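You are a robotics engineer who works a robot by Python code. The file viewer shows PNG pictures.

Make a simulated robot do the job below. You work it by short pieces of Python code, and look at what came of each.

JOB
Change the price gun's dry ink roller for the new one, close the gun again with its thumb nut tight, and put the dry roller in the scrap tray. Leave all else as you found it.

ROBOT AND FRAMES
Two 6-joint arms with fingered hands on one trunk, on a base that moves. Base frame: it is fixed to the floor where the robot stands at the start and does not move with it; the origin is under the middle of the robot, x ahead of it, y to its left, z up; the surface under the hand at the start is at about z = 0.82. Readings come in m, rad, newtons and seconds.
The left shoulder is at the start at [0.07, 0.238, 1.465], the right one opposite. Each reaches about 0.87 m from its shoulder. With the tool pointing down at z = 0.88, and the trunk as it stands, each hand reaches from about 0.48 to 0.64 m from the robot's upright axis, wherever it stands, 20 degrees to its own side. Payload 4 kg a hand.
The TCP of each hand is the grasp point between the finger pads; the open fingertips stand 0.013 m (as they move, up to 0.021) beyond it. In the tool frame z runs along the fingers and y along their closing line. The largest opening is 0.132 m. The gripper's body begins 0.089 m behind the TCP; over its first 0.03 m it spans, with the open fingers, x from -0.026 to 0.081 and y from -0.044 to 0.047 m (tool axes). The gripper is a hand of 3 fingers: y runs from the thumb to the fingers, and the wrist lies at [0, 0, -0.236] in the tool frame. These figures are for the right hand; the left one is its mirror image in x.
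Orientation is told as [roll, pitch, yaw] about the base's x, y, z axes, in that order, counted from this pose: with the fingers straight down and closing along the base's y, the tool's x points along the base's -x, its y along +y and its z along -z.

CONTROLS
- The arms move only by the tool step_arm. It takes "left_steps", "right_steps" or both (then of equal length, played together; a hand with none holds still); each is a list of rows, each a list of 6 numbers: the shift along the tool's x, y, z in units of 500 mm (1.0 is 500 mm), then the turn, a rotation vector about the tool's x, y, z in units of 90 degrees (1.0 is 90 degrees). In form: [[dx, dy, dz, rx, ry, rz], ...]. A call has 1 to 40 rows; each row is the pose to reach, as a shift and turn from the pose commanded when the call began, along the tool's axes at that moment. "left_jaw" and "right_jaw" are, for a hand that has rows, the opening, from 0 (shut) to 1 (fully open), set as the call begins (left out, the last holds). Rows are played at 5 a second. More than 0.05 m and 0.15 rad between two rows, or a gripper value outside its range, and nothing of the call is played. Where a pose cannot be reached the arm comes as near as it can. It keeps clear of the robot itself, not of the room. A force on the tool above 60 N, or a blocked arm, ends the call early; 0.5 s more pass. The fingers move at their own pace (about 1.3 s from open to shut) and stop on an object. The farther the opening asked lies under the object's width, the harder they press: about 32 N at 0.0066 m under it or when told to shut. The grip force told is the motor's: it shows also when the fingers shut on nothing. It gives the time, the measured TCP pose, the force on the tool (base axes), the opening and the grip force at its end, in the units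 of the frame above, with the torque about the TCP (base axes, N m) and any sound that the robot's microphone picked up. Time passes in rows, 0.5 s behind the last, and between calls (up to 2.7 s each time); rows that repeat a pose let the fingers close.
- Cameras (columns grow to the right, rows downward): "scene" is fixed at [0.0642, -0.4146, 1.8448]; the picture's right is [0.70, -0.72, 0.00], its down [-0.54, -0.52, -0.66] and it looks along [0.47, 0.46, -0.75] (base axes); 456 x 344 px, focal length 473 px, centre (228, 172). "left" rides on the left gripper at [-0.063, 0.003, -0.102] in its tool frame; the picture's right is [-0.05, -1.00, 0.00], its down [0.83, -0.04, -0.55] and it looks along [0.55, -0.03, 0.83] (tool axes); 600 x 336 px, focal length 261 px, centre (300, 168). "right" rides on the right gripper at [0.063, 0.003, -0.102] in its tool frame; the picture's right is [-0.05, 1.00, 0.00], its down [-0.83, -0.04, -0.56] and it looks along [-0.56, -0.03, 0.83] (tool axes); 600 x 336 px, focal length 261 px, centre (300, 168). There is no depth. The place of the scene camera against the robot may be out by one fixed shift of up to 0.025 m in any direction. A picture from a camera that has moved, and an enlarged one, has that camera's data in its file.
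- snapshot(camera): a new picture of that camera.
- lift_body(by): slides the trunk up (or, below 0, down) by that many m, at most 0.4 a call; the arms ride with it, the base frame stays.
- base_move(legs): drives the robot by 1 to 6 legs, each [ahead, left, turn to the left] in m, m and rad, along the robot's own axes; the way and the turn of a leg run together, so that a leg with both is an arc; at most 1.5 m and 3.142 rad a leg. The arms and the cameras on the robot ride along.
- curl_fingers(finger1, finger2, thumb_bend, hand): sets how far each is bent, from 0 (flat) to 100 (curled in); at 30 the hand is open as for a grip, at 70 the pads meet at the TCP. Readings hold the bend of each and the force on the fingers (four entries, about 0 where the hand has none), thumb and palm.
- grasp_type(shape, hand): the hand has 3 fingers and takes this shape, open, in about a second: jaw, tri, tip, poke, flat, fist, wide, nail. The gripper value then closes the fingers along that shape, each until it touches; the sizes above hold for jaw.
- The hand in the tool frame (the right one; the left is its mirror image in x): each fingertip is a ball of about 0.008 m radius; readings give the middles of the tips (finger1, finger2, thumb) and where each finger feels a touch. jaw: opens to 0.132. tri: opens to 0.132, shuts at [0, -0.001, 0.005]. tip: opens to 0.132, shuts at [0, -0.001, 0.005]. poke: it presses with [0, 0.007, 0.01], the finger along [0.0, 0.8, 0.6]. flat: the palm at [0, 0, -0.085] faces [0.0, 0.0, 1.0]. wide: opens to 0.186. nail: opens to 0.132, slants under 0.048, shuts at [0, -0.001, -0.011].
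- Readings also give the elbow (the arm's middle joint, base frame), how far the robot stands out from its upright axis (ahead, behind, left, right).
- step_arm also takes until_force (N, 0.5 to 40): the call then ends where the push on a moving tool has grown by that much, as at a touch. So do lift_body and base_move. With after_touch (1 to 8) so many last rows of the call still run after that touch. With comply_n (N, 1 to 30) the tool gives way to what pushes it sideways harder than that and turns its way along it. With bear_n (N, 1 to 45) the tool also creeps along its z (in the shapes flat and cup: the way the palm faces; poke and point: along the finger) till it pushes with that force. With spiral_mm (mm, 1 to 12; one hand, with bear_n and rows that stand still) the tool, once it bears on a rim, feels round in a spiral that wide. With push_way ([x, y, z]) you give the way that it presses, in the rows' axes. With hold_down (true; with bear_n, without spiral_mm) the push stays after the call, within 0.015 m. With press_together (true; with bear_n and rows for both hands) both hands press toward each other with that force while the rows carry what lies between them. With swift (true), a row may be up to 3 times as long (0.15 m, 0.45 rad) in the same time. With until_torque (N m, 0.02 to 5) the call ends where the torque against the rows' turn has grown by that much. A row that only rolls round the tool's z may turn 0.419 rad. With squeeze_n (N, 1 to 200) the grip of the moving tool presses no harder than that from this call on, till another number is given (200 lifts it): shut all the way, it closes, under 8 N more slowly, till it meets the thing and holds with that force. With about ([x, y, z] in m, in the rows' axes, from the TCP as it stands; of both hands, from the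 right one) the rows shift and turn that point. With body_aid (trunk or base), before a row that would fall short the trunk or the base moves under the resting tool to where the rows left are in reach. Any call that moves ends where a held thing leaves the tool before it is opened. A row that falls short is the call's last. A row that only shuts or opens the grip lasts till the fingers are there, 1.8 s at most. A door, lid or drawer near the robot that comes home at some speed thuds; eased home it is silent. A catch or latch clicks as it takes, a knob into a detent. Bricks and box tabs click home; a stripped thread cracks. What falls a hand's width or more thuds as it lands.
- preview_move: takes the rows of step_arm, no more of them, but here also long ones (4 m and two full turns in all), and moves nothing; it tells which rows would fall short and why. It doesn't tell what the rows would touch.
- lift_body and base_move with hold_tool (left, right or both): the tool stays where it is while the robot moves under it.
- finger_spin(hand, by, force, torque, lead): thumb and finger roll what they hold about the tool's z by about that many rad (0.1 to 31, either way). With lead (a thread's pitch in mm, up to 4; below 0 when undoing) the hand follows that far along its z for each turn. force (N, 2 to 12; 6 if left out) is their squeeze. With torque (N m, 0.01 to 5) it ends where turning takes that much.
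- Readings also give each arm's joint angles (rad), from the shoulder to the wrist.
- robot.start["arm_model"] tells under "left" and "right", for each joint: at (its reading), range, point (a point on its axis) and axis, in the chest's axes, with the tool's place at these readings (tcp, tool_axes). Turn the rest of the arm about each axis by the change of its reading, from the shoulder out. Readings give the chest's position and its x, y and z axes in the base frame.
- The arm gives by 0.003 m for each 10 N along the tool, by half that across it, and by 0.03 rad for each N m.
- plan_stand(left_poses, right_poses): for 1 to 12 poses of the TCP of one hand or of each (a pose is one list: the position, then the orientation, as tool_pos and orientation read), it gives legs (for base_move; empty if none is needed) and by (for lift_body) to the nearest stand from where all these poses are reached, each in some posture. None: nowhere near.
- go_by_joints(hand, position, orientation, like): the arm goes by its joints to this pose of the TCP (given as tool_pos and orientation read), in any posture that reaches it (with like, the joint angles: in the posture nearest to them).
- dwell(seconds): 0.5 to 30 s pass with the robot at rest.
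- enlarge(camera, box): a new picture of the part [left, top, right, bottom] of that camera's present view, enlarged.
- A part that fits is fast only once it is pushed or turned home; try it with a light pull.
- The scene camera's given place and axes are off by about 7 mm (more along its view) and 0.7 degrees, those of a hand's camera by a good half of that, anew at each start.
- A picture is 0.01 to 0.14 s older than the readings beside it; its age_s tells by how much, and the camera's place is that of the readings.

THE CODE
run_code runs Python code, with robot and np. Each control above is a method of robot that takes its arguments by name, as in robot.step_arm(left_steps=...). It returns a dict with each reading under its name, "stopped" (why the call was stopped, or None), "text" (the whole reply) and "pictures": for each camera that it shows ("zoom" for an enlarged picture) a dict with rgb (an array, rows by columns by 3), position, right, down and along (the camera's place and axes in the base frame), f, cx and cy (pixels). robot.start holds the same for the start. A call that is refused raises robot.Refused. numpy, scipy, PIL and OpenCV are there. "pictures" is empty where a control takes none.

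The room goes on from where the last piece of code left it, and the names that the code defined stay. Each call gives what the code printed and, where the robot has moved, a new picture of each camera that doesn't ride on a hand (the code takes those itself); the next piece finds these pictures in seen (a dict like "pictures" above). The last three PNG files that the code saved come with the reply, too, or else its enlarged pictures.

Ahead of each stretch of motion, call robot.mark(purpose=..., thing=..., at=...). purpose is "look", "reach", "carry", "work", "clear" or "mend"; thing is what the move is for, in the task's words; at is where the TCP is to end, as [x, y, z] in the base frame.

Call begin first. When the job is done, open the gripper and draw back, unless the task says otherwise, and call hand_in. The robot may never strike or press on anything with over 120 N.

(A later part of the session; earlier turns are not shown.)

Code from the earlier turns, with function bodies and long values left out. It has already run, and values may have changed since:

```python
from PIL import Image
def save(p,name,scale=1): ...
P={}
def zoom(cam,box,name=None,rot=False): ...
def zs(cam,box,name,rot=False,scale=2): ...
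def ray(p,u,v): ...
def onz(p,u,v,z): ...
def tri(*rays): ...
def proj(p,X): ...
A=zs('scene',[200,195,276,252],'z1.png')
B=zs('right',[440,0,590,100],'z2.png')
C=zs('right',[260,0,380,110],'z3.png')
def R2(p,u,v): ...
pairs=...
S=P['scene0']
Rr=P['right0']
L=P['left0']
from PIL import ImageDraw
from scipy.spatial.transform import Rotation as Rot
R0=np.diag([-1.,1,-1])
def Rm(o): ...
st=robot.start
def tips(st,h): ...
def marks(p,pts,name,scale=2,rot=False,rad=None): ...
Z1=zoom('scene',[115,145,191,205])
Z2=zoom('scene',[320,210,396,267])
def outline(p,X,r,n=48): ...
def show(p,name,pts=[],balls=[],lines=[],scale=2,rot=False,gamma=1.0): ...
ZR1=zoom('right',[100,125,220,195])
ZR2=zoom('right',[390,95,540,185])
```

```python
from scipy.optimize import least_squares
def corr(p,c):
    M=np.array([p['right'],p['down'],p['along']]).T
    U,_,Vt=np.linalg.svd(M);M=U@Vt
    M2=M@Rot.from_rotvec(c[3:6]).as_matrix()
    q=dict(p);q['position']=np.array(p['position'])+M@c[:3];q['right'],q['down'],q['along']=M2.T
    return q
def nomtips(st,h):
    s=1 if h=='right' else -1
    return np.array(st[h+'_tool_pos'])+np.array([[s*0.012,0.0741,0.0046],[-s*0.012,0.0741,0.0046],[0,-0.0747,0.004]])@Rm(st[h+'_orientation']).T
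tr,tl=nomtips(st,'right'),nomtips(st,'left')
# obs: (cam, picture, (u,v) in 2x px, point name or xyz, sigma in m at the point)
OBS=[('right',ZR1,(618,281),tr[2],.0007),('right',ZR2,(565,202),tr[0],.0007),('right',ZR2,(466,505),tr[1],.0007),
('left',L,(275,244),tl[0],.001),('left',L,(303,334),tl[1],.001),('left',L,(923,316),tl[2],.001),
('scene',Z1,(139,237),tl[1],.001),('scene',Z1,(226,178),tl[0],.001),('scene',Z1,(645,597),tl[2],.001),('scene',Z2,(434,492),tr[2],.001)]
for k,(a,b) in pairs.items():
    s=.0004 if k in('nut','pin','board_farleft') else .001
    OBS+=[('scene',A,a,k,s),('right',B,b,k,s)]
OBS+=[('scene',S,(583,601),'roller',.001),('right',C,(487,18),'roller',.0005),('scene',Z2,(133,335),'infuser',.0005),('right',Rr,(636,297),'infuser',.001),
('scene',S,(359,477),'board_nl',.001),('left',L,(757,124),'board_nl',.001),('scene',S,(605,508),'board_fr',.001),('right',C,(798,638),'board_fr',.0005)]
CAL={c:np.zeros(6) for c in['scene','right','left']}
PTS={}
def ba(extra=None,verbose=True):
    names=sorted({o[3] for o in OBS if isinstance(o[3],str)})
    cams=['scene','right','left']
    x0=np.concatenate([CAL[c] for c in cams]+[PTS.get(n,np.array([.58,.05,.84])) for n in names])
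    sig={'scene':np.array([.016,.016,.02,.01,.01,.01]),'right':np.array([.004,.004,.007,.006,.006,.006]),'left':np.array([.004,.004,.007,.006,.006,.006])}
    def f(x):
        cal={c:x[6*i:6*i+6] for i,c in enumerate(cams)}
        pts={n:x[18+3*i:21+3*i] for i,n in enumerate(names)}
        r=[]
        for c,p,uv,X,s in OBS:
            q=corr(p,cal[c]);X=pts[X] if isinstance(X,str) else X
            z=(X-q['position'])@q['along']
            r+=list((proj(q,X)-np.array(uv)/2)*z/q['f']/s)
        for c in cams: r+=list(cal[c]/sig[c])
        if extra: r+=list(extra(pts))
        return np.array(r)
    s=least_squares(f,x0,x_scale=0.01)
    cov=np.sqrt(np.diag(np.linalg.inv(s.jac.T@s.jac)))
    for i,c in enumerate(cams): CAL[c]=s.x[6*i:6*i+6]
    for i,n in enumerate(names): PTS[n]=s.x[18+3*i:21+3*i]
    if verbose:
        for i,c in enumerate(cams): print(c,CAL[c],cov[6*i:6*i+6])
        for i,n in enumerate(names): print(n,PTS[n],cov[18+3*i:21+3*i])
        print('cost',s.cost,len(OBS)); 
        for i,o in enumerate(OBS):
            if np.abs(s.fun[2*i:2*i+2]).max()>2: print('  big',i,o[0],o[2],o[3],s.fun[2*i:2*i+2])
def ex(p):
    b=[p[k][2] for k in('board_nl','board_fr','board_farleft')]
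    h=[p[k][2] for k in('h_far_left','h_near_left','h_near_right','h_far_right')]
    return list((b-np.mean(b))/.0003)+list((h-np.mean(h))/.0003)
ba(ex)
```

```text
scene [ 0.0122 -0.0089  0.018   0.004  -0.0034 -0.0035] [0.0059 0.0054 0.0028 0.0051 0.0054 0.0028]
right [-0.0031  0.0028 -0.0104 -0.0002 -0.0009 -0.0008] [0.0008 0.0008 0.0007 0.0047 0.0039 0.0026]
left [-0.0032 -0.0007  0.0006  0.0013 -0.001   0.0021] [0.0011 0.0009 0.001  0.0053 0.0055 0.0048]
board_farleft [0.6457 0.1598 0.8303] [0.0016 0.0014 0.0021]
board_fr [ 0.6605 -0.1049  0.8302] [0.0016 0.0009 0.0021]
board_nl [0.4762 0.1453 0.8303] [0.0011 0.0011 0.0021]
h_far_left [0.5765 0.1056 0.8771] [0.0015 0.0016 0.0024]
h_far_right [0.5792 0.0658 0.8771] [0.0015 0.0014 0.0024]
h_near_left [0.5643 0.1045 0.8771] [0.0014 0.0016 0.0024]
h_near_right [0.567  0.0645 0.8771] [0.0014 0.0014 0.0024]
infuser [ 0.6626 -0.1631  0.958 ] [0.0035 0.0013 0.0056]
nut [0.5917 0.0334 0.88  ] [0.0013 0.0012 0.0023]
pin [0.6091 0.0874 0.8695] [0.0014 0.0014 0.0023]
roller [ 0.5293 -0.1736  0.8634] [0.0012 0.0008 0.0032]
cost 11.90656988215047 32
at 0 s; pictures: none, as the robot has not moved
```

```python
import cv2
def ortho(p,z,x0,x1,y0,y1,res,name=None,grid=0.05,gamma=1.0):
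    xs=np.arange(x1,x0,-res);ys=np.arange(y1,y0,-res)
    X,Y=np.meshgrid(xs,ys,indexing='ij')
    Q=np.stack([X,Y,np.full_like(X,z)],-1)-p['position']
    d=Q@p['along'];u=p['cx']+p['f']*(Q@p['right'])/d-0.5;v=p['cy']+p['f']*(Q@p['down'])/d-0.5
    a=np.asarray(p['rgb']).astype(float)
    if gamma!=1:a=255*(a/255)**gamma
    im=cv2.remap(a.astype(np.uint8),u.astype(np.float32),v.astype(np.float32),cv2.INTER_CUBIC)
    im=Image.fromarray(im);dr=ImageDraw.Draw(im)
    if grid:
        for x in np.arange(np.ceil(x0/grid)*grid,x1,grid):
            r=(x1-x)/res;dr.line([0,r,12,r],fill=(0,255,255));dr.text((14,r-5),'%.3f'%x,fill=(255,255,0))
            for y in np.arange(np.ceil(y0/grid)*grid,y1,grid):
                c=(y1-y)/res;dr.line([c-2,r,c+2,r],fill=(0,255,255));dr.line([c,r-2,c,r+2],fill=(0,255,255))
        for y in np.arange(np.ceil(y0/grid)*grid,y1,grid):
            c=(y1-y)/res;dr.text((c-12,2),'%.3f'%y,fill=(255,255,0))
    if name: im.save(name)
    return im
Sc=corr(S,CAL['scene']);Rc=corr(Rr,CAL['right']);Lc=corr(L,CAL['left'])
ortho(Sc,0.82,0.35,1.05,-0.3,0.7,0.001,'z1.png')
ortho(Rc,0.82,0.45,0.85,-0.3,0.35,0.0006,'z2.png')
ortho(corr(B,CAL['right']),0.864,0.52,0.65,-0.03,0.16,0.0002,'z3.png',grid=0.01)
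for n,uv,z in [('tray',(438,228),0.82),('green bottle base',(381,380),0.82),('yellow',(263,360),0.82),('cap',(420,295),0.82),('sheet bl',(443,322),0.82),('table near left',(163,352),0.82),('table far left',(371,148),0.82),('table far right',(822,397),0.82),('table right',(600,688),0.82),('table near',(573,688),0.82),('leg',(256,572),0),('leg2',(670,655),0)]:
    print(n,onz(Sc,uv[0]/2,uv[1]/2,z))
for z in (0.95,1.0,1.02,1.05,1.08): print(z,'bottle top',onz(Sc,371/2,260/2,z),'bottle2',onz(Sc,284/2,108/2,z),'sheet tl',onz(Sc,520/2,131/2,z),'tr',onz(Sc,796/2,289/2,z))
print('base front',onz(Lc,715/2,188/2,0.25),onz(Lc,600/2,260/2,0.25),onz(Lc,830/2,260/2,0.25))
```

```text
tray [0.8877 0.4176 0.82  ]
green bottle base [0.6086 0.2492 0.82  ]
yellow [0.5163 0.3956 0.82  ]
cap [0.7619 0.3295 0.82  ]
sheet bl [0.7469 0.2655 0.82  ]
table near left [0.4256 0.5095 0.82  ]
table far left [0.954  0.6519 0.82  ]
table far right [ 1.0114 -0.2042  0.82  ]
table right [ 0.4824 -0.2403  0.82  ]
table near [ 0.4618 -0.2194  0.82  ]
leg [0.483  0.5798 0.    ]
leg2 [ 0.9531 -0.1616  0.    ]
0.95 bottle top [0.6752 0.3306 0.95  ] bottle2 [0.8158 0.6947 0.95  ] sheet tl [1.0359 0.3819 0.95  ] tr [ 1.0315 -0.112   0.95  ]
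1.0 bottle top [0.642  0.2888 1.    ] bottle2 [0.7746 0.6324 1.    ] sheet tl [0.9824 0.3372 1.    ] tr [ 0.9782 -0.1288  1.    ]
1.02 bottle top [0.6287 0.2721 1.02  ] bottle2 [0.7582 0.6075 1.02  ] sheet tl [0.961  0.3193 1.02  ] tr [ 0.9569 -0.1355  1.02  ]
1.05 bottle top [0.6088 0.247  1.05  ] bottle2 [0.7335 0.5701 1.05  ] sheet tl [0.9289 0.2926 1.05  ] tr [ 0.9249 -0.1456  1.05  ]
1.08 bottle top [0.5889 0.222  1.08  ] bottle2 [0.7088 0.5327 1.08  ] sheet tl [0.8967 0.2658 1.08  ] tr [ 0.893  -0.1557  1.08  ]
base front [0.2616 0.0205 0.25  ] [0.1209 0.2052 0.25  ] [ 0.1414 -0.2099  0.25  ]
at 0 s; pictures: z1.png, z2.png, z3.png
```

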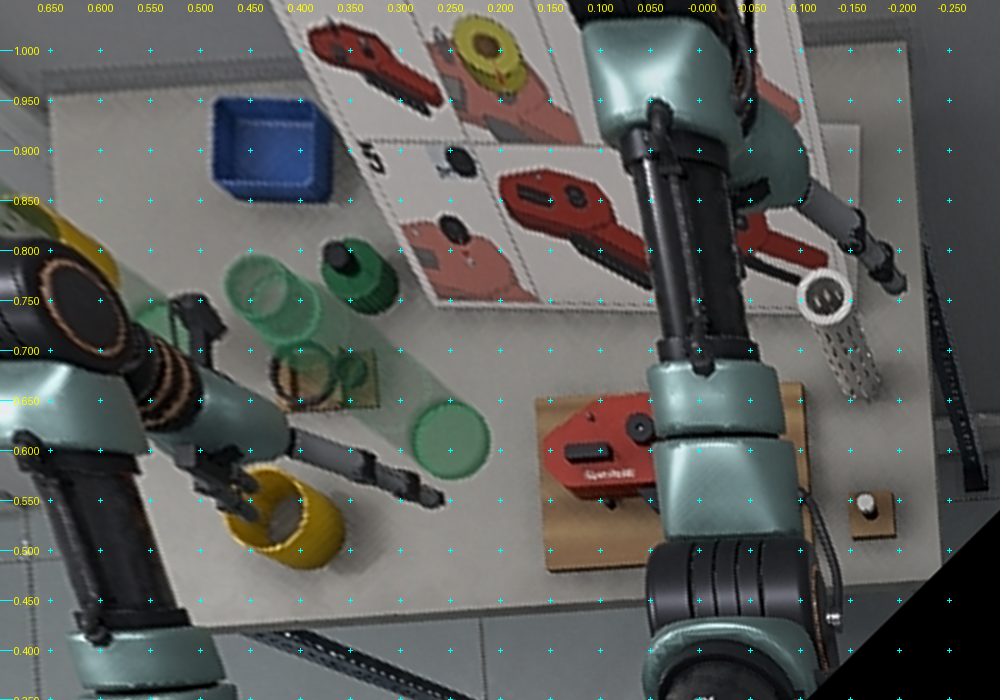

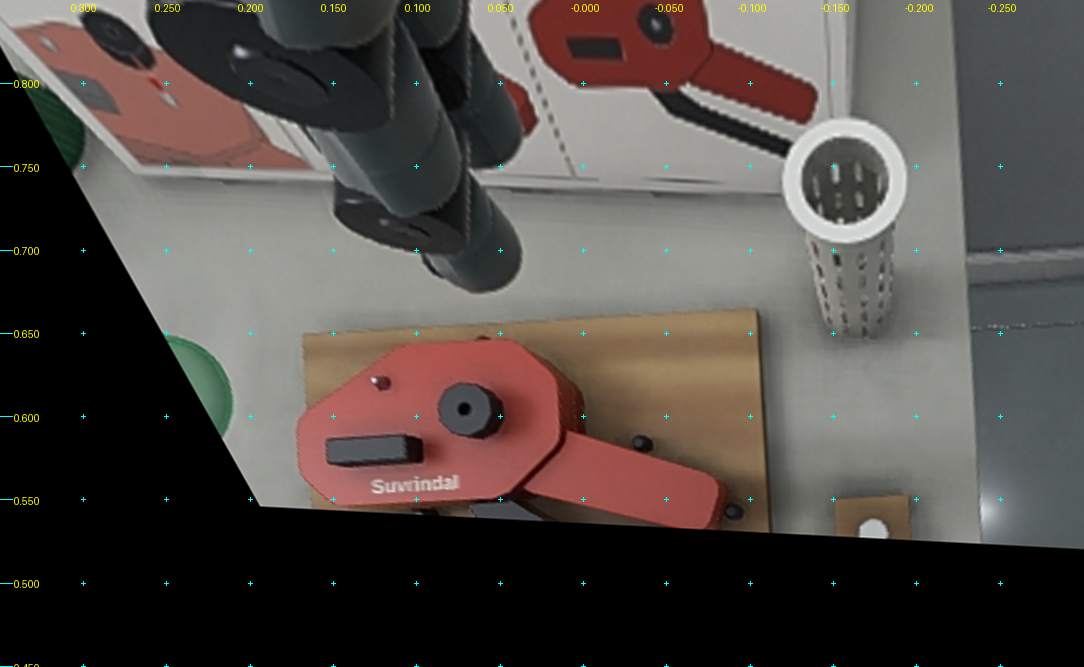

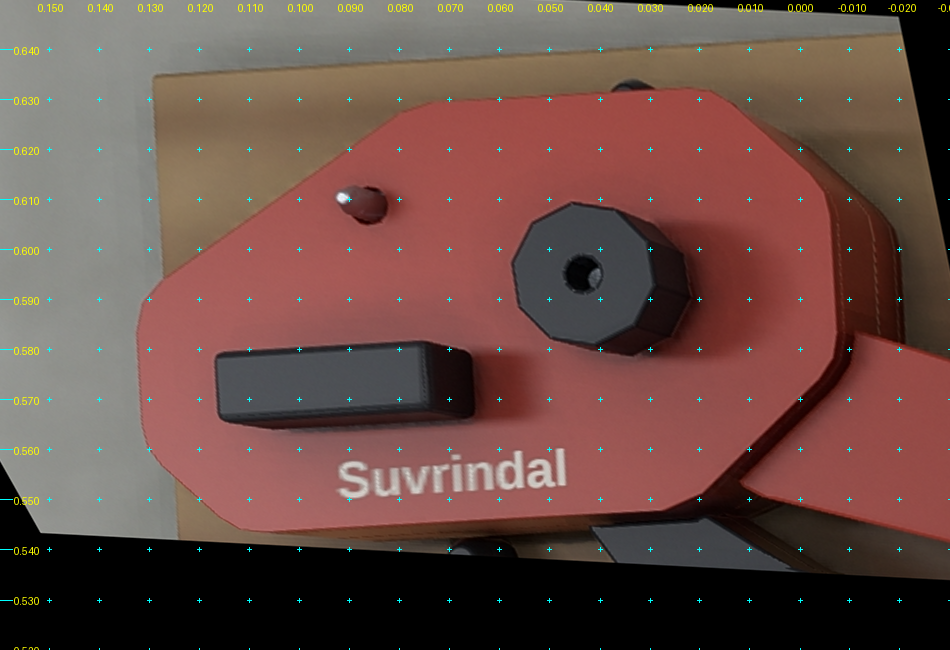

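```python
AM=robot.start['arm_model']
def fk(h,q):
    m=AM[h];Rt=np.eye(3);t=np.zeros(3);pts=[]
    for i in range(7):
        a=np.array(m['axis'][i]);p=np.array(m['point'][i])
        pts.append(Rt@p+t)
        if np.linalg.norm(a)<.5: continue
        Ri=Rot.from_rotvec(a/np.linalg.norm(a)*(q[i]-m['at'][i])).as_matrix()
        t=Rt@(p-Ri@p)+t;Rt=Rt@Ri
    return Rt@np.array(m['tcp'])+t,Rt@np.array(m['tool_axes']).T,np.array(pts)
IDX=[0,1,3,4,5,6]
CH0=np.array(st['chest position'])+np.array([0,0,-0.0037])
CHR=np.array(st['chest axes']).T
def ik(h,pos,R,base=(0,0,0),dz=0,q0=None):
    Rb=Rot.from_euler('z',base[2]).as_matrix()
    c=np.array([base[0],base[1],0])+Rb@(CH0+[0,0,dz]);Rc_=Rb@CHR
    pl=Rc_.T@(np.array(pos)-c);Rl=Rc_.T@R
    rg=np.array(AM[h]['range'])[IDX]
    q=np.array(AM[h]['at'] if q0 is None else q0,float)
    if q0 is None:q[6]=0
    def f(x):
        q[IDX]=x;p,Rr_,_=fk(h,q);return np.r_[p-pl,0.2*Rot.from_matrix(Rr_@Rl.T).as_rotvec()]
    s=least_squares(f,np.clip(q[IDX],rg[:,0]+1e-3,rg[:,1]-1e-3),bounds=(rg[:,0],rg[:,1]))
    e=np.linalg.norm(f(s.x));pts=fk(h,q)[2]@Rc_.T+c
    return q.copy(),e,float(np.min(np.minimum(s.x-rg[:,0],rg[:,1]-s.x))),pts
def Y(deg,roll=0,pitch=0): return Rm(np.radians([roll,pitch,deg]))
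for h in('left','right'):
    p,R,_=fk(h,st[h+'_joint angles']);print(h,CHR@p+CH0,st[h+'_tool_pos'])
print('cam in scene px',proj(Sc,Lc['position'])*2)
for dz in(-0.08,-0.10,-0.12):
    print('dz',dz)
    for n,h,p,yw in[('nut','left',(.592,.033,.875),-90),('nut up','left',(.592,.033,.95),-90),('nutrest','left',(.505,.10,.845),-90),('nutrest up','left',(.505,.10,.89),-90),('nutrest2','left',(.52,.17,.835),-90),('handle','left',(.572,.085,.872),-90),('handle up','left',(.572,.085,.94),-90),('rest','left',(.485,.26,.845),-90),('rest up','left',(.485,.26,.92),-90),('pin','left',(.573,.115,.86),-90),('pin up','left',(.573,.115,.96),-90),('new','right',(.529,-.174,.86),0),('new up','right',(.529,-.174,.95),0)]:
        q,e,m,_=ik(h,p,Y(yw),dz=dz);print('  ',n,q.round(2),'err %.4f margin %.2f'%(e,m))
```

```text
left [0.465  0.223  1.0069] [0.4678, 0.2229, 1.0083]
right [ 0.5847 -0.1756  1.0903] [0.587, -0.1749, 1.0921]
cam in scene px [325.4961 263.519 ]
dz -0.08
   nut [ 0.75 -0.35  0.    0.65 -0.26 -1.44  0.28] err 0.0000 margin 0.05
   nut up [ 0.71 -0.4   0.    0.95 -0.3  -1.69  0.23] err 0.0000 margin 0.00
   nutrest [ 0.31 -0.32  0.    1.28 -0.3  -1.6   0.09] err 0.0000 margin 0.08
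   nutrest up [ 0.31 -0.35  0.    1.41 -0.34 -1.73  0.05] err 0.0000 margin 0.05
   nutrest2 [ 0.34 -0.15  0.    1.25 -0.14 -1.6   0.05] err 0.0000 margin 0.25
   handle [ 0.58 -0.3   0.    0.97 -0.25 -1.56  0.17] err 0.0000 margin 0.11
   handle up [ 0.58 -0.33  0.    1.17 -0.28 -1.77  0.13] err 0.0000 margin 0.07
   rest [ 0.22  0.06  0.    1.47  0.06 -1.68 -0.01] err 0.0000 margin 0.32
   rest up [ 0.25  0.07  0.    1.67  0.07 -1.91  0.01] err 0.0000 margin 0.09
   pin [ 0.56 -0.24  0.    0.97 -0.2  -1.55  0.13] err 0.0000 margin 0.16
   pin up [ 0.58 -0.28  0.    1.26 -0.24 -1.84  0.09] err 0.0000 margin 0.12
   new [ 0.37 -0.15  0.    1.29 -0.14 -1.66 -1.53] err 0.0000 margin 0.25
   new up [ 0.41 -0.17  0.    1.52 -0.17 -1.93 -1.56] err 0.0000 margin 0.08
dz -0.1
   nut [ 0.73 -0.37  0.    0.75 -0.27 -1.52  0.27] err 0.0000 margin 0.04
   nut up [ 0.72 -0.4   0.    0.99 -0.3  -1.75  0.22] err 0.0019 margin 0.00
   nutrest [ 0.3  -0.33  0.    1.34 -0.32 -1.66  0.07] err 0.0000 margin 0.07
   nutrest up [ 0.31 -0.37  0.    1.47 -0.36 -1.79  0.04] err 0.0000 margin 0.03
   nutrest2 [ 0.34 -0.16  0.    1.32 -0.15 -1.66  0.04] err 0.0000 margin 0.24
   handle [ 0.57 -0.31  0.    1.04 -0.26 -1.63  0.15] err 0.0000 margin 0.10
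   handle up [ 0.59 -0.34  0.    1.22 -0.29 -1.82  0.12] err 0.0000 margin 0.06
   rest [ 0.22  0.06  0.    1.53  0.06 -1.75 -0.  ] err 0.0000 margin 0.26
   rest up [ 0.26  0.07  0.    1.71  0.08 -1.97  0.01] err 0.0000 margin 0.04
   pin [ 0.56 -0.25  0.    1.04 -0.21 -1.61  0.12] err 0.0000 margin 0.16
   pin up [ 0.59 -0.29  0.    1.3  -0.25 -1.9   0.08] err 0.0000 margin 0.11
   new [ 0.37 -0.15  0.    1.35 -0.14 -1.73 -1.54] err 0.0000 margin 0.25
   new up [ 0.43 -0.18  0.    1.56 -0.18 -1.98 -1.57] err 0.0000 margin 0.02
dz -0.12
   nut [ 0.71 -0.38  0.    0.83 -0.28 -1.58  0.25] err 0.0000 margin 0.02
   nut up [ 0.74 -0.4   0.    1.02 -0.28 -1.8   0.21] err 0.0046 margin 0.00
   nutrest [ 0.31 -0.35  0.    1.4  -0.34 -1.72  0.06] err 0.0000 margin 0.05
   nutrest up [ 0.33 -0.38  0.    1.51 -0.38 -1.84  0.02] err 0.0000 margin 0.02
   nutrest2 [ 0.34 -0.17  0.    1.38 -0.16 -1.72  0.03] err 0.0000 margin 0.24
   handle [ 0.57 -0.32  0.    1.1  -0.27 -1.69  0.14] err 0.0000 margin 0.09
   handle up [ 0.6  -0.35  0.    1.26 -0.3  -1.87  0.11] err 0.0000 margin 0.05
   rest [ 0.23  0.06  0.    1.58  0.06 -1.81  0.  ] err 0.0000 margin 0.20
   rest up [ 0.27  0.08  0.    1.75  0.09 -2.01  0.02] err 0.0048 margin 0.00
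   pin [ 0.55 -0.25  0.    1.11 -0.22 -1.67  0.11] err 0.0000 margin 0.15
   pin up [ 0.61 -0.29  0.    1.33 -0.26 -1.95  0.07] err 0.0000 margin 0.06
   new [ 0.38 -0.16  0.    1.41 -0.15 -1.79 -1.54] err 0.0000 margin 0.22
   new up [ 0.43 -0.19  0.    1.6  -0.2  -2.01 -1.58] err 0.0067 margin 0.00
at 0 s; pictures: none, as the robot has not moved
```

```python
Zh=corr(zoom('scene',[100,95,200,210]),CAL['scene'])
T=np.array(st['left_tool_pos'])
lines=[]
for zz in(0.089,0.119):
    lines.append([T+[a,b,zz] for a,b in[(-.026,-.044),(-.026,.047),(.081,.047),(.081,-.044),(-.026,-.044)]])
lines.append([T,T+[0,0,.236]])
show(Zh,'z1.png',pts=[Lc['position']],lines=lines,balls=tl,gamma=.7)
Zh2=corr(zoom('scene',[300,100,400,265]),CAL['scene'])
T=np.array(st['right_tool_pos'])
lines=[]
for zz in(0.089,0.119):
    lines.append([T+[-a,b,zz] for a,b in[(-.026,-.044),(-.026,.047),(.081,.047),(.081,-.044),(-.026,-.044)]])
lines.append([T,T+[0,0,.236]])
show(Zh2,'z2.png',pts=[Rc['position']],lines=lines,balls=tr,gamma=.7)
```

```text
at 0 s; pictures: z1.png, z2.png
```

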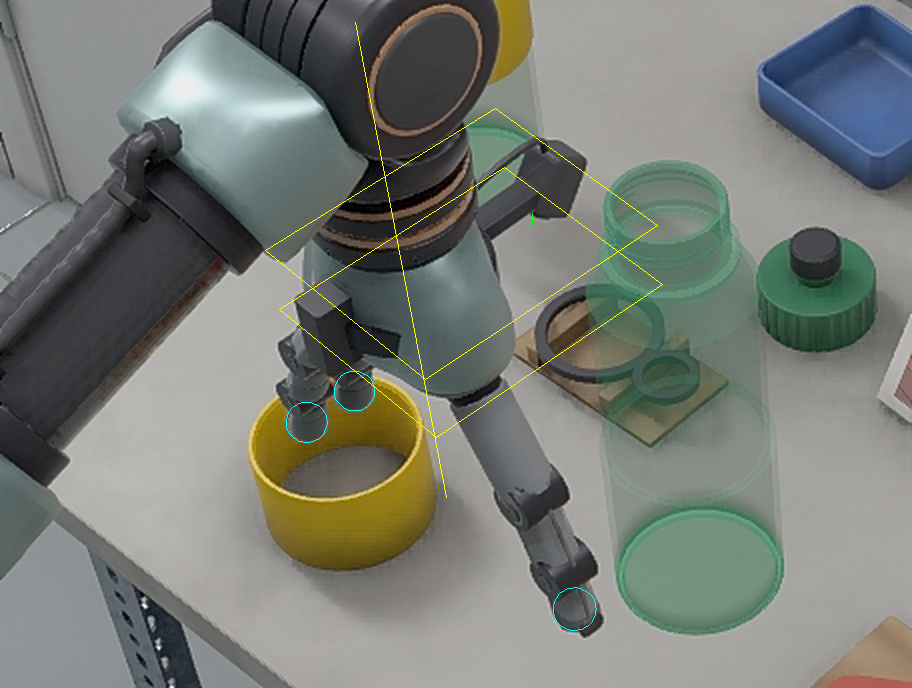

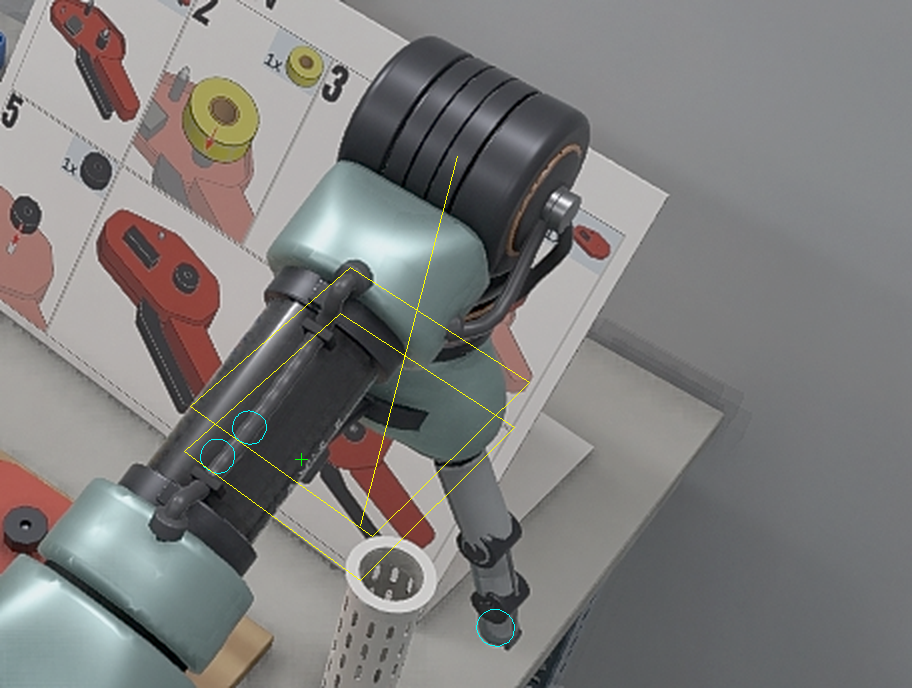

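```python
from scipy.spatial.transform import Slerp
ST=dict(robot.start)
def upd(r,pr=True,hands=('left','right')):
    global ST
    for k,v in r.items():
        if k not in('pictures',): ST[k]=v
    if pr:
        print('t',r.get('time'),'stopped:',r.get('stopped'))
        for h in hands:
            if h+'_tool_pos' in r: print(' ',h,r[h+'_tool_pos'],np.degrees(r[h+'_orientation']).round(1),'F',r[h+'_ft_force'],'T',r[h+'_ft_torque'],'w',r[h+'_width'],'g',r[h+'_grip_force'],'ff',r[h+'_finger forces'])
        known=('time','left_','right_','trunk travel','robot x','stands out','chest')
        for l in r.get('text','').split('\n'):
            if l.strip() and not l.startswith(known): print('  >',l)
    return r
def pose(h): return np.array(ST[h+'_tool_pos'],float),Rm(ST[h+'_orientation'])
def path(p0,R0_,wps,blend=0.02,v=0.04,w=0.13,n=None,vend=None):
    """wps: list of (pos,R or None). rounded corners, eased speed; returns list of (p,R)"""
    Ps=[np.array(p0,float)];Rs=[R0_]
    for p,R in wps: Ps.append(np.array(p,float));Rs.append(Rs[-1] if R is None else R)
    cost=[max(np.linalg.norm(Ps[i+1]-Ps[i])/v,Rot.from_matrix(Rs[i].T@Rs[i+1]).magnitude()/w,1e-6) for i in range(len(Ps)-1)]
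    s=np.r_[0,np.cumsum(cost)];sl=Slerp(s,Rot.from_matrix(np.array(Rs)));Ps=np.array(Ps)
    lin=lambda t:np.array([np.interp(t,s,Ps[:,k]) for k in range(3)])
    def at(t):
        for i in range(1,len(s)-1):
            b=min(blend/v,0.5*cost[i-1],0.5*cost[i])
            if b>0 and abs(t-s[i])<b:
                u=(t-s[i]+b)/(2*b)
                return (1-u)**2*lin(s[i]-b)+2*u*(1-u)*Ps[i]+u*u*lin(s[i]+b)
        return lin(t)
    if n is None: n=int(np.ceil(s[-1]+1.5)) if s[-1]>1.0 else 2
    wt=np.ones(n)
    if n>=4: wt[0]=wt[-1]=0.35;wt[1]=wt[-2]=0.9
    ts=np.cumsum(wt)/wt.sum()*s[-1];ts[-1]=s[-1]
    return [(at(t),sl(min(t,s[-1])).as_matrix()) for t in ts]
def rows(h,poses,frm=None):
    p0,R0_=frm or pose(h)
    return [list(R0_.T@(p-p0)/0.5)+list(Rot.from_matrix(R0_.T@R).as_rotvec()/(np.pi/2)) for p,R in poses]
def plan(left=None,right=None,**k):
    ws={h:w for h,w in(('left',left),('right',right)) if w}
    n=k.pop('n',None) or max(len(path(*pose(h),w,**k)) for h,w in ws.items())
    return {h+'_steps':[[float(x) for x in r] for r in rows(h,path(*pose(h),w,n=n,**k))] for h,w in ws.items()}
def go(left=None,right=None,lj=None,rj=None,hold=0,opt={},**k):
    a=plan(left,right,**k)
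    for kk in a: a[kk]+= [a[kk][-1]]*hold
    if lj is not None:a['left_jaw']=lj/0.132
    if rj is not None:a['right_jaw']=rj/0.132
    return upd(robot.step_arm(**a,**opt),hands=[h for h in('left','right') if h+'_steps' in a])
def pv(left=None,right=None,**k): print(robot.preview_move(**plan(left,right,**k))['text'])
YL=-86.8
robot.mark(purpose='reach',thing='thumb nut',at=[0.590,0.036,0.925])
r=upd(robot.grasp_type(shape='tip',hand='left'),hands=['left']);print(r['left_fingertips'],r['left_bend'])
r=upd(robot.lift_body(by=-0.08))
W=[((0.50,0.13,0.935),Y(-45)),((0.590,0.036,0.925),Y(YL))]
pv(left=W,blend=0.05)
```

```text
t 0.9 stopped: None
  left [0.4675, 0.2231, 1.0083] [0.  0.1 0.1] F [-0.5, -0.3, -1.1] T [-0.02, -0.02, 0.0] w 0.1319 g 0.1 ff [0.0, 0.0, 0.0, 0.0, 0.0, 0.1]
[[-0.0121, 0.0735, 0.0049], [0.0117, 0.0747, 0.0039], [0.0003, -0.0745, 0.0042]] [30.0, 30.0, 30.0]
t 2.5 stopped: None
  left [0.466, 0.2223, 0.929] [0.  0.1 0.1] F [-0.1, -0.3, 0.1] T [-0.03, 0.01, 0.02] w 0.1319 g 0.1 ff [0.0, 0.1, 0.1, 0.0, 0.0, 0.0]
  right [0.5882, -0.1754, 1.0114] [-0.1  0.   0.1] F [0.2, 0.3, -0.1] T [-0.01, 0.0, 0.0] w 0.1319 g 0.0 ff [0.0, 0.1, 0.0, 0.2, 0.0, 0.1]
left hand would fall short: row 4, 5, 6, 7, 8, 9, 10, 11, 12, 13, 14 (row 4: the arm would meet the robot's body; short by 0.011 m and 0.087 rad; no clear posture reaches the last pose from here; it does with the base 0.0 m ahead and -0.1 to the left; it does with the tool turned by [-0.524, -0.035, 0.0] rad about the base axes; with body_aid the robot looks for a place from which the rows are in reach)
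left fingertips at the last pose, as now bent (base frame): [[0.664, 0.029, 0.921], [0.663, 0.052, 0.921], [0.515, 0.032, 0.921]]
at 2 s; pictures: scene
```

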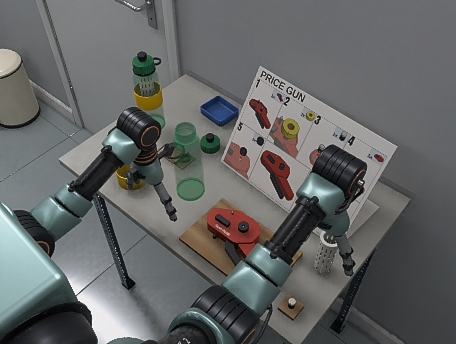

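```python
def ok(h,p,R):
    t=robot.preview_move(**{h+'_steps':[[float(x) for x in r] for r in rows(h,[(np.array(p),R)])]})['text']
    return 'fall short' not in t,t
print(ok('left',(0.55,0.25,0.9),Y(YL))[1])
for x in(0.48,0.53,0.57,0.60,0.62):
    for z in(0.86,0.93):
        lo,hi=-0.05,0.24
        if not ok('left',(x,hi,z),Y(YL))[0]: print(x,z,'no');continue
        for i in range(6):
            m=(lo+hi)/2
            if ok('left',(x,m,z),Y(YL))[0]:hi=m
            else: lo=m
        print(x,z,'ymin %.3f'%hi,ik('left',(x,hi,z),Y(YL),dz=-0.08)[0].round(2))
print(robot.plan_stand(left_poses=[[.592,.033,.875,0,0,-1.515],[.592,.033,.93,0,0,-1.515],[.485,.26,.845,0,0,-1.515],[.485,.26,.91,0,0,-1.515]])['text'])
```

```text
every row is in reach
left fingertips at the last pose, as now bent (base frame): [[0.625, 0.243, 0.896], [0.623, 0.266, 0.896], [0.475, 0.246, 0.896]]
0.48 0.86 ymin 0.177 [ 0.2  -0.17  0.    1.52 -0.17 -1.72  0.06]
0.48 0.93 ymin 0.186 [ 0.24 -0.17  0.    1.7  -0.18 -1.93  0.03]
0.53 0.86 ymin 0.158 [ 0.38 -0.18  0.    1.28 -0.17 -1.66  0.11]
0.53 0.93 ymin 0.167 [ 0.4  -0.18  0.    1.47 -0.18 -1.87  0.08]
0.57 0.86 ymin 0.127 [ 0.54 -0.22  0.    1.01 -0.19 -1.56  0.17]
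0.57 0.93 ymin 0.136 [ 0.54 -0.23  0.    1.23 -0.2  -1.78  0.13]
0.6 0.86 ymin 0.100 [ 0.71 -0.24  0.    0.71 -0.18 -1.44  0.24]
0.6 0.93 ymin 0.109 [ 0.67 -0.25  0.    1.01 -0.2  -1.69  0.19]
0.62 0.86 ymin 0.086 [ 0.93 -0.24  0.    0.32 -0.15 -1.27  0.3 ]
0.62 0.93 ymin 0.090 [ 0.78 -0.27  0.    0.81 -0.19 -1.61  0.24]
legs: [[0.075, -0.075, 0.0], [0.0, 0.0, -0.262]]
by: 0.0
at 2 s; pictures: scene
```

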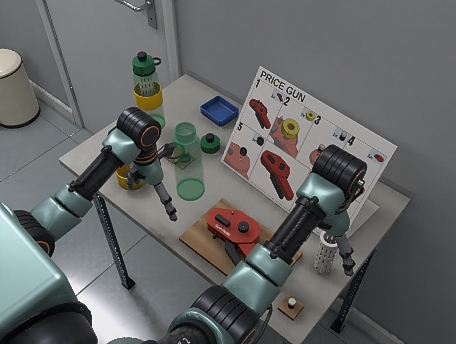

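```python
for n,p,uv in[('R post1',Rc,(232,250)),('R post2',Rc,(30,272)),('L post1',Lc,(1152,326)),('L post2',Lc,(1125,588)),('R wall',Rc,(400,262)),('R wall',Rc,(100,297)),('L back',Lc,(500,650)),('L wall',Lc,(1180,545)),('L wall',Lc,(1110,600)),('S leg1',Sc,(256,572)),('S leg2',Sc,(670,655))]:
    print(n,onz(p,uv[0]/2,uv[1]/2,0))
def snap(c,name=None,scale=2,**k):
    p=robot.snapshot(camera=c)['pictures'][c]
    if name: show(corr(p,CAL[c]),name,scale=scale,**k)
    return p
P['left1']=snap('left','z1.png');P['right1']=snap('right','z2.png');P['scene1']=snap('scene','z3.png')
print(P['scene1']['position'])
```

```text
R post1 [ 1.0182 -1.1249  0.    ]
R post2 [ 1.0519 -1.6715  0.    ]
L post1 [-0.112  -1.2073  0.    ]
L post2 [-1.2604 -1.858   0.    ]
R wall [ 1.0721 -0.7135  0.    ]
R wall [ 1.1324 -1.5342  0.    ]
L back [-1.8383  0.5317  0.    ]
L wall [-0.9914 -1.8883  0.    ]
L wall [-1.3434 -1.85    0.    ]
S leg1 [0.483  0.5798 0.    ]
S leg2 [ 0.9531 -0.1616  0.    ]
[ 0.0642 -0.4146  1.8448]
at 2 s; pictures: z1.png, z2.png, z3.png
```

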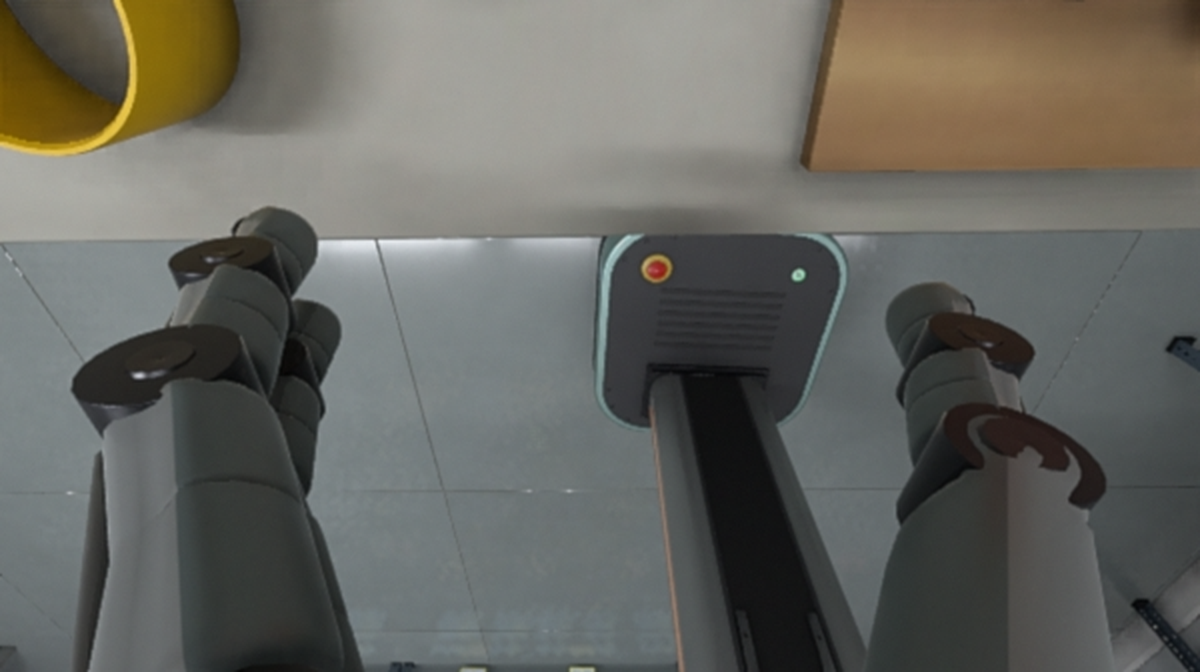

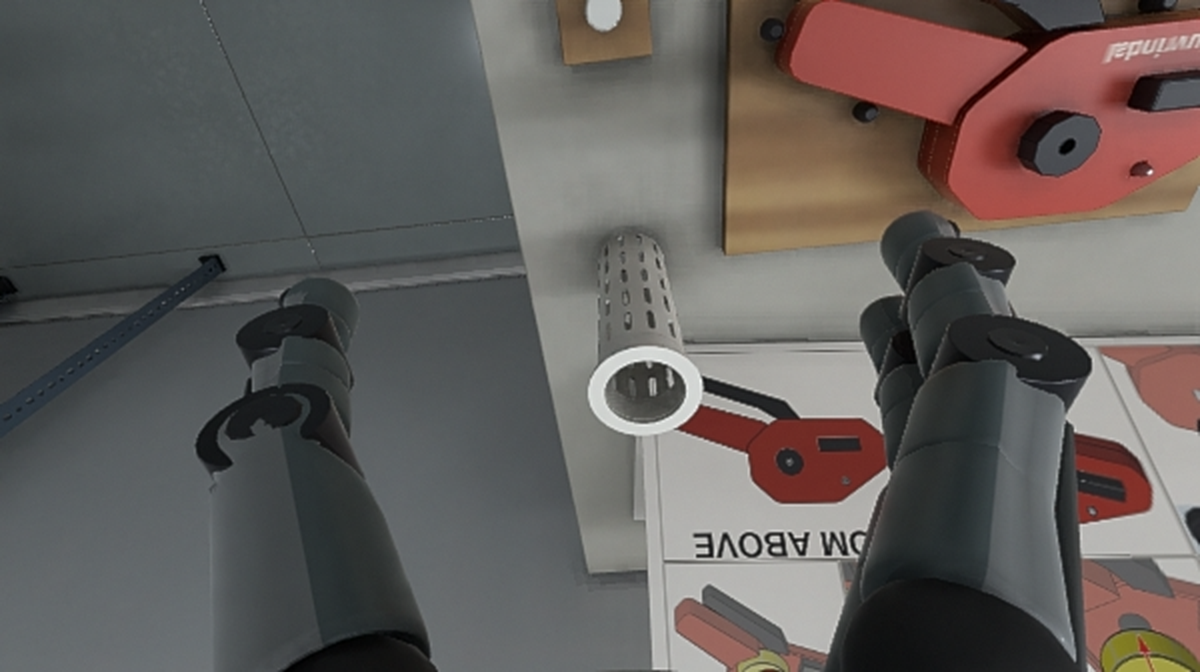

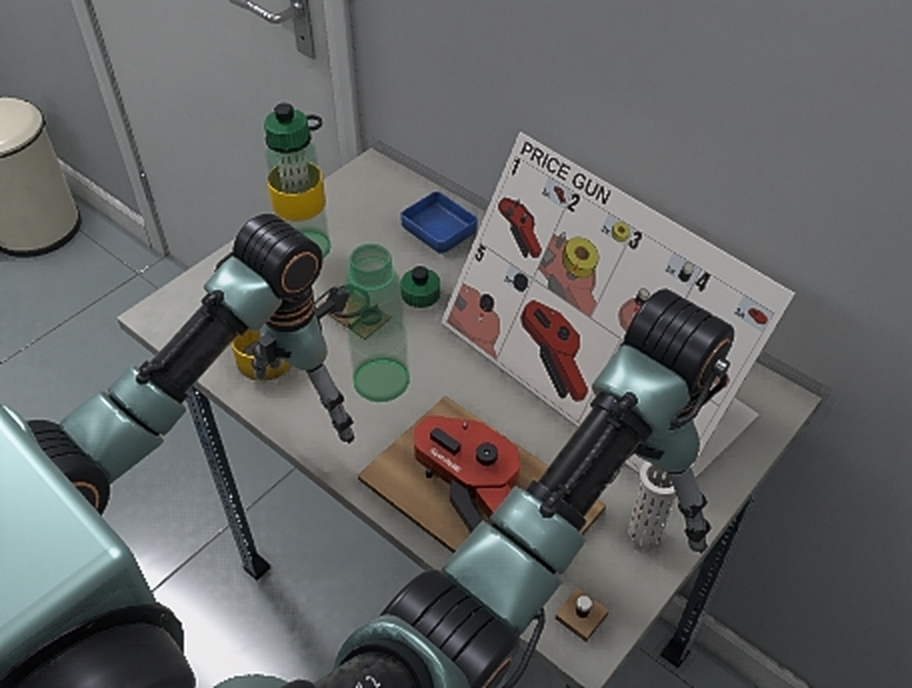

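```python
zs('scene',[300,120,376,177],'z1.png')
P['r_gun1']=zs('right',[480,20,600,110],'z2.png')
P['r_rol1']=zs('right',[260,0,360,56],'z3.png')
```

```text
at 2 s; pictures: z1.png, z2.png, z3.png
```

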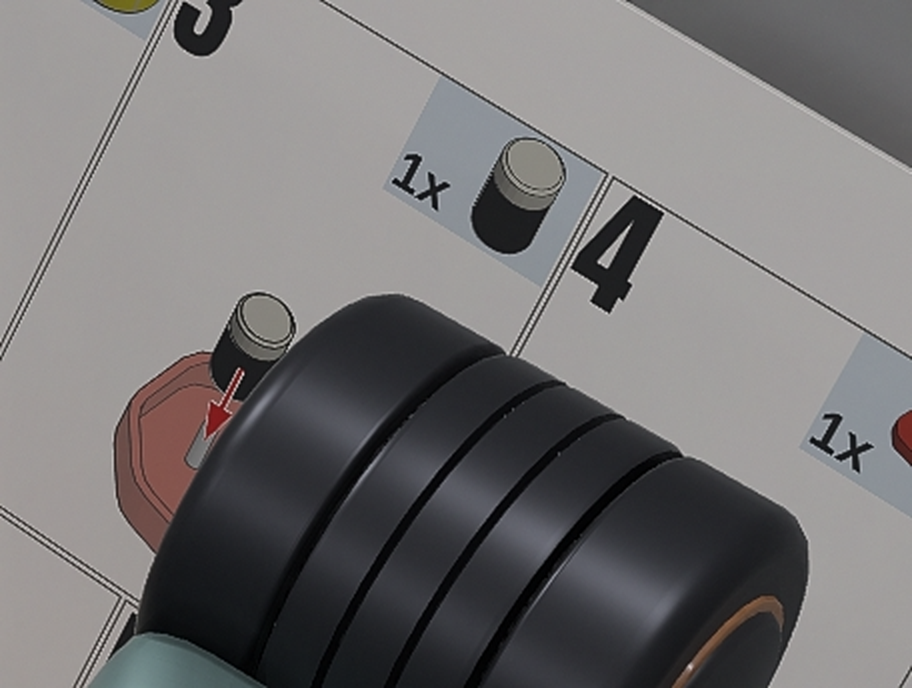

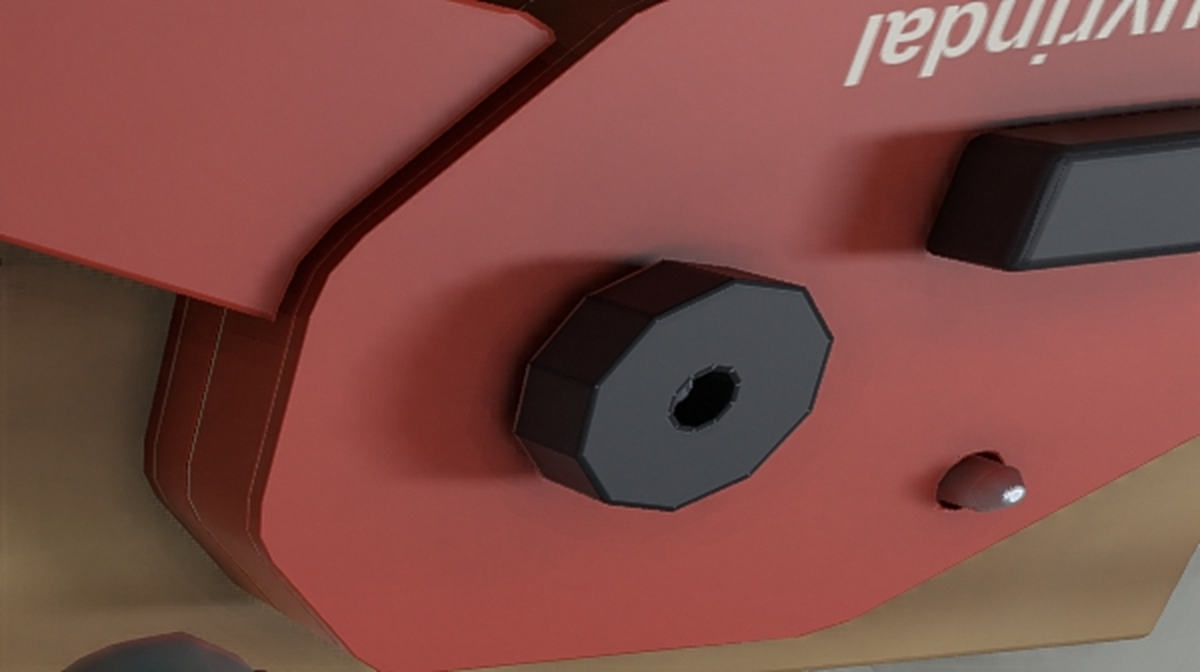

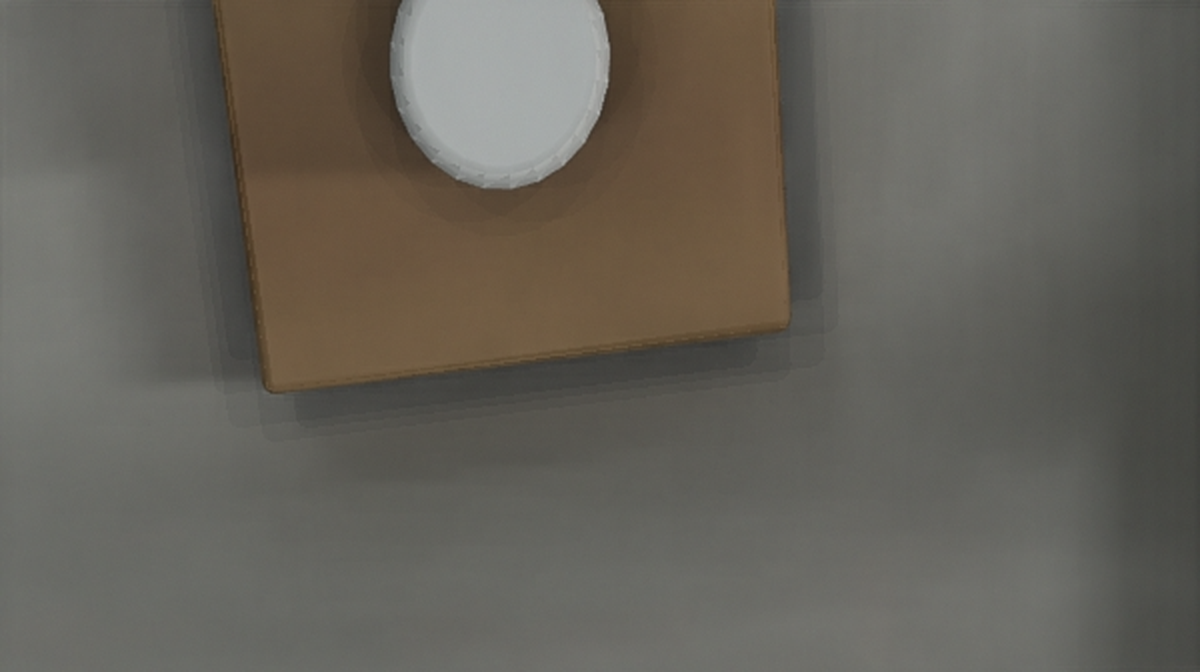

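```python
G1=P['r_gun1']
OBS+=[('right',G1,(705,398),'nut',.0004),('right',G1,(1014,494),'pin',.0004),('right',G1,(1148,635),'board_farleft',.0006),('right',P['r_rol1'],(500,58),'roller',.0005),
('left',P['left1'],(809,169),'board_nl',.0007),('right',P['right1'],(645,390),'infuser',.001),('right',P['right1'],(727,253),'board_fr',.001)]
ba(ex)
tg=[((.592,.033,.875)),((.592,.033,.93)),((.505,.10,.84)),((.505,.10,.90)),((.572,.085,.93)),((.482,.262,.845)),((.482,.262,.91)),((.573,.115,.855)),((.529,-.174,.855)),((.529,-.174,.92))]
def score(b,dz=-0.08,verbose=False):
    ms=[]
    for p in tg:
        q,e,m,_=ik('left',p,Y(YL),base=b,dz=dz)
        lim=-0.17-0.14*max(0,q[0]-0.33)
        mm=min(q[1]-lim,q[5]+2.007,(q[3]-0.3)/3)-100*e
        ms.append(mm)
        if verbose: print(p,q.round(2),round(mm,3))
    return min(ms)
res=[]
for hd in(0,-0.15,-0.3):
  for bx in(-0.03,0,0.03):
    for by in np.arange(-0.42,-0.14,0.04):
        res.append((score((bx,by,hd)),bx,by,hd))
res.sort(reverse=True);print(np.array(res[:10]))
score(res[0][1:],verbose=True)
```

```text
scene [ 0.017  -0.0094  0.0194  0.0032 -0.0077 -0.0005] [0.0052 0.0045 0.0024 0.0042 0.0047 0.0022]
right [-0.0031  0.0035 -0.01    0.0052  0.0001 -0.0013] [0.0006 0.0006 0.0007 0.0028 0.0028 0.0023]
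left [-0.0028 -0.0007  0.0003 -0.0004 -0.0023  0.0027] [0.0011 0.0009 0.0009 0.0051 0.0054 0.0046]
board_farleft [0.6441 0.1597 0.8311] [0.0011 0.0013 0.0013]
board_fr [ 0.6587 -0.1046  0.8309] [0.001  0.0008 0.0014]
board_nl [0.4757 0.1462 0.8309] [0.0009 0.0009 0.0013]
h_far_left [0.5751 0.1051 0.8782] [0.0012 0.0015 0.0019]
h_far_right [0.5778 0.0654 0.8782] [0.0012 0.0014 0.0019]
h_near_left [0.563  0.104  0.8781] [0.0012 0.0015 0.0019]
h_near_right [0.5656 0.0641 0.8782] [0.0012 0.0014 0.0019]
infuser [ 0.6634 -0.1625  0.9545] [0.0027 0.0009 0.004 ]
nut [0.5902 0.0329 0.8813] [0.0009 0.0011 0.0015]
pin [0.6073 0.0865 0.8714] [0.001  0.0011 0.0014]
roller [ 0.528  -0.1736  0.8643] [0.0008 0.0006 0.0029]
cost 18.511617534350716 39
[[ 0.1419  0.03   -0.38   -0.3   ]
 [ 0.1195 -0.03   -0.26   -0.3   ]
 [ 0.1159 -0.03   -0.34   -0.3   ]
 [ 0.1157 -0.03   -0.3    -0.3   ]
 [ 0.1064  0.     -0.34   -0.15  ]
 [ 0.104   0.     -0.34   -0.3   ]
 [ 0.1035 -0.03   -0.3    -0.15  ]
 [ 0.0962 -0.03   -0.22   -0.3   ]
 [ 0.0862  0.     -0.26   -0.3   ]
 [ 0.0843  0.     -0.3    -0.3   ]]
(0.592, 0.033, 0.875) [ 0.07  0.83  0.    1.29  0.84 -1.45  0.15] 0.331
(0.592, 0.033, 0.93) [ 0.03  0.96  0.    1.43  0.96 -1.52  0.24] 0.378
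(0.505, 0.1, 0.84) [-0.36  1.06  0.    1.37  1.14 -1.12  0.16] 0.356
(0.505, 0.1, 0.9) [-0.79  1.57  0.    1.54  1.61 -0.78  0.31] 0.398
(0.572, 0.085, 0.93) [-0.13  1.13  0.    1.39  1.16 -1.37  0.19] 0.365
(0.482, 0.262, 0.845) [-0.16  1.09  0.    0.73  1.36 -1.1  -0.48] 0.143
(0.482, 0.262, 0.91) [-0.66  1.41  0.    1.    1.85 -0.95 -0.36] 0.234
(0.573, 0.115, 0.855) [ 0.03  0.93  0.    1.08  0.97 -1.31 -0.04] 0.26
(0.529, -0.174, 0.855) [-0.    0.35  0.    1.71  0.36 -1.69  0.4 ] 0.313
(0.529, -0.174, 0.92) [ 0.02  0.43  0.    1.87  0.45 -1.87  0.48] 0.142
at 2 s; pictures: none, as the robot has not moved
```

```python
for b in[(0,-0.37,0),(0.01,-0.36,0),(-0.03,-0.29,-0.15),(-0.04,-0.2,-0.3)]:
    print(b);score(b,verbose=True)
```

```text
(0, -0.37, 0)
(0.592, 0.033, 0.875) [ 0.69  0.3   0.    0.79  0.23 -1.5  -0.15] 0.163
(0.592, 0.033, 0.93) [ 0.67  0.32  0.    0.99  0.26 -1.68 -0.12] 0.231
(0.505, 0.1, 0.84) [ 0.38  0.48  0.    1.06  0.45 -1.49 -0.17] 0.252
(0.505, 0.1, 0.9) [ 0.36  0.55  0.    1.25  0.51 -1.66 -0.11] 0.318
(0.572, 0.085, 0.93) [ 0.63  0.43  0.    1.    0.35 -1.67 -0.18] 0.232
(0.482, 0.262, 0.845) [ 0.82  0.66  0.    0.19  0.47 -1.15 -0.66] -0.408
(0.482, 0.262, 0.91) [ 0.58  0.75  0.    0.72  0.61 -1.47 -0.49] 0.139
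(0.573, 0.115, 0.855) [ 0.77  0.42  0.    0.51  0.3  -1.34 -0.32] 0.068
(0.529, -0.174, 0.855) [ 0.36 -0.1   0.    1.29 -0.09 -1.66  0.08] 0.079
(0.529, -0.174, 0.92) [ 0.38 -0.11  0.    1.47 -0.11 -1.85  0.07] 0.069
(0.01, -0.36, 0)
(0.592, 0.033, 0.875) [ 0.62  0.29  0.    0.9   0.24 -1.54 -0.12] 0.199
(0.592, 0.033, 0.93) [ 0.61  0.32  0.    1.08  0.26 -1.71 -0.09] 0.26
(0.505, 0.1, 0.84) [ 0.33  0.48  0.    1.14  0.45 -1.51 -0.14] 0.279
(0.505, 0.1, 0.9) [ 0.31  0.55  0.    1.33  0.52 -1.67 -0.07] 0.335
(0.572, 0.085, 0.93) [ 0.58  0.43  0.    1.09  0.36 -1.7  -0.14] 0.263
(0.482, 0.262, 0.845) [ 0.62  0.68  0.    0.49  0.56 -1.28 -0.56] 0.062
(0.482, 0.262, 0.91) [ 0.48  0.77  0.    0.86  0.67 -1.5  -0.42] 0.185
(0.573, 0.115, 0.855) [ 0.67  0.42  0.    0.69  0.33 -1.41 -0.27] 0.129
(0.529, -0.174, 0.855) [ 0.33 -0.12  0.    1.33 -0.12 -1.67  0.08] 0.048
(0.529, -0.174, 0.92) [ 0.35 -0.14  0.    1.51 -0.14 -1.86  0.06] 0.033
(-0.03, -0.29, -0.15)
(0.592, 0.033, 0.875) [ 0.57  0.34  0.    0.96  0.28 -1.56  0.01] 0.221
(0.592, 0.033, 0.93) [ 0.57  0.37  0.    1.14  0.32 -1.73  0.05] 0.279
(0.505, 0.1, 0.84) [ 0.23  0.53  0.    1.24  0.51 -1.52  0.04] 0.313
(0.505, 0.1, 0.9) [ 0.22  0.61  0.    1.42  0.6  -1.66  0.12] 0.342
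(0.572, 0.085, 0.93) [ 0.5   0.5   0.    1.18  0.44 -1.72  0.02] 0.291
(0.482, 0.262, 0.845) [ 0.29  0.78  0.    0.87  0.76 -1.35 -0.28] 0.189
(0.482, 0.262, 0.91) [ 0.2   0.91  0.    1.11  0.88 -1.48 -0.16] 0.269
(0.573, 0.115, 0.855) [ 0.54  0.48  0.    0.85  0.41 -1.46 -0.1 ] 0.184
(0.529, -0.174, 0.855) [ 0.39 -0.09  0.    1.26 -0.08 -1.65  0.23] 0.089
(0.529, -0.174, 0.92) [ 0.4  -0.1   0.    1.44 -0.1  -1.84  0.22] 0.08
(-0.04, -0.2, -0.3)
(0.592, 0.033, 0.875) [ 0.43  0.37  0.    1.17  0.34 -1.62  0.21] 0.288
(0.592, 0.033, 0.93) [ 0.44  0.41  0.    1.32  0.38 -1.78  0.25] 0.229
(0.505, 0.1, 0.84) [ 0.07  0.57  0.    1.44  0.57 -1.53  0.29] 0.38
(0.505, 0.1, 0.9) [ 0.06  0.67  0.    1.61  0.67 -1.66  0.38] 0.348
(0.572, 0.085, 0.93) [ 0.34  0.56  0.    1.39  0.53 -1.75  0.26] 0.254
(0.482, 0.262, 0.845) [-0.1   0.93  0.    1.25  0.98 -1.28  0.09] 0.317
(0.482, 0.262, 0.91) [-0.24  1.15  0.    1.44  1.18 -1.28  0.23] 0.379
(0.573, 0.115, 0.855) [ 0.33  0.54  0.    1.14  0.5  -1.53  0.14] 0.281
(0.529, -0.174, 0.855) [ 0.39 -0.1   0.    1.25 -0.09 -1.64  0.39] 0.078
(0.529, -0.174, 0.92) [ 0.41 -0.11  0.    1.43 -0.11 -1.84  0.37] 0.067
at 2 s; pictures: none, as the robot has not moved
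```

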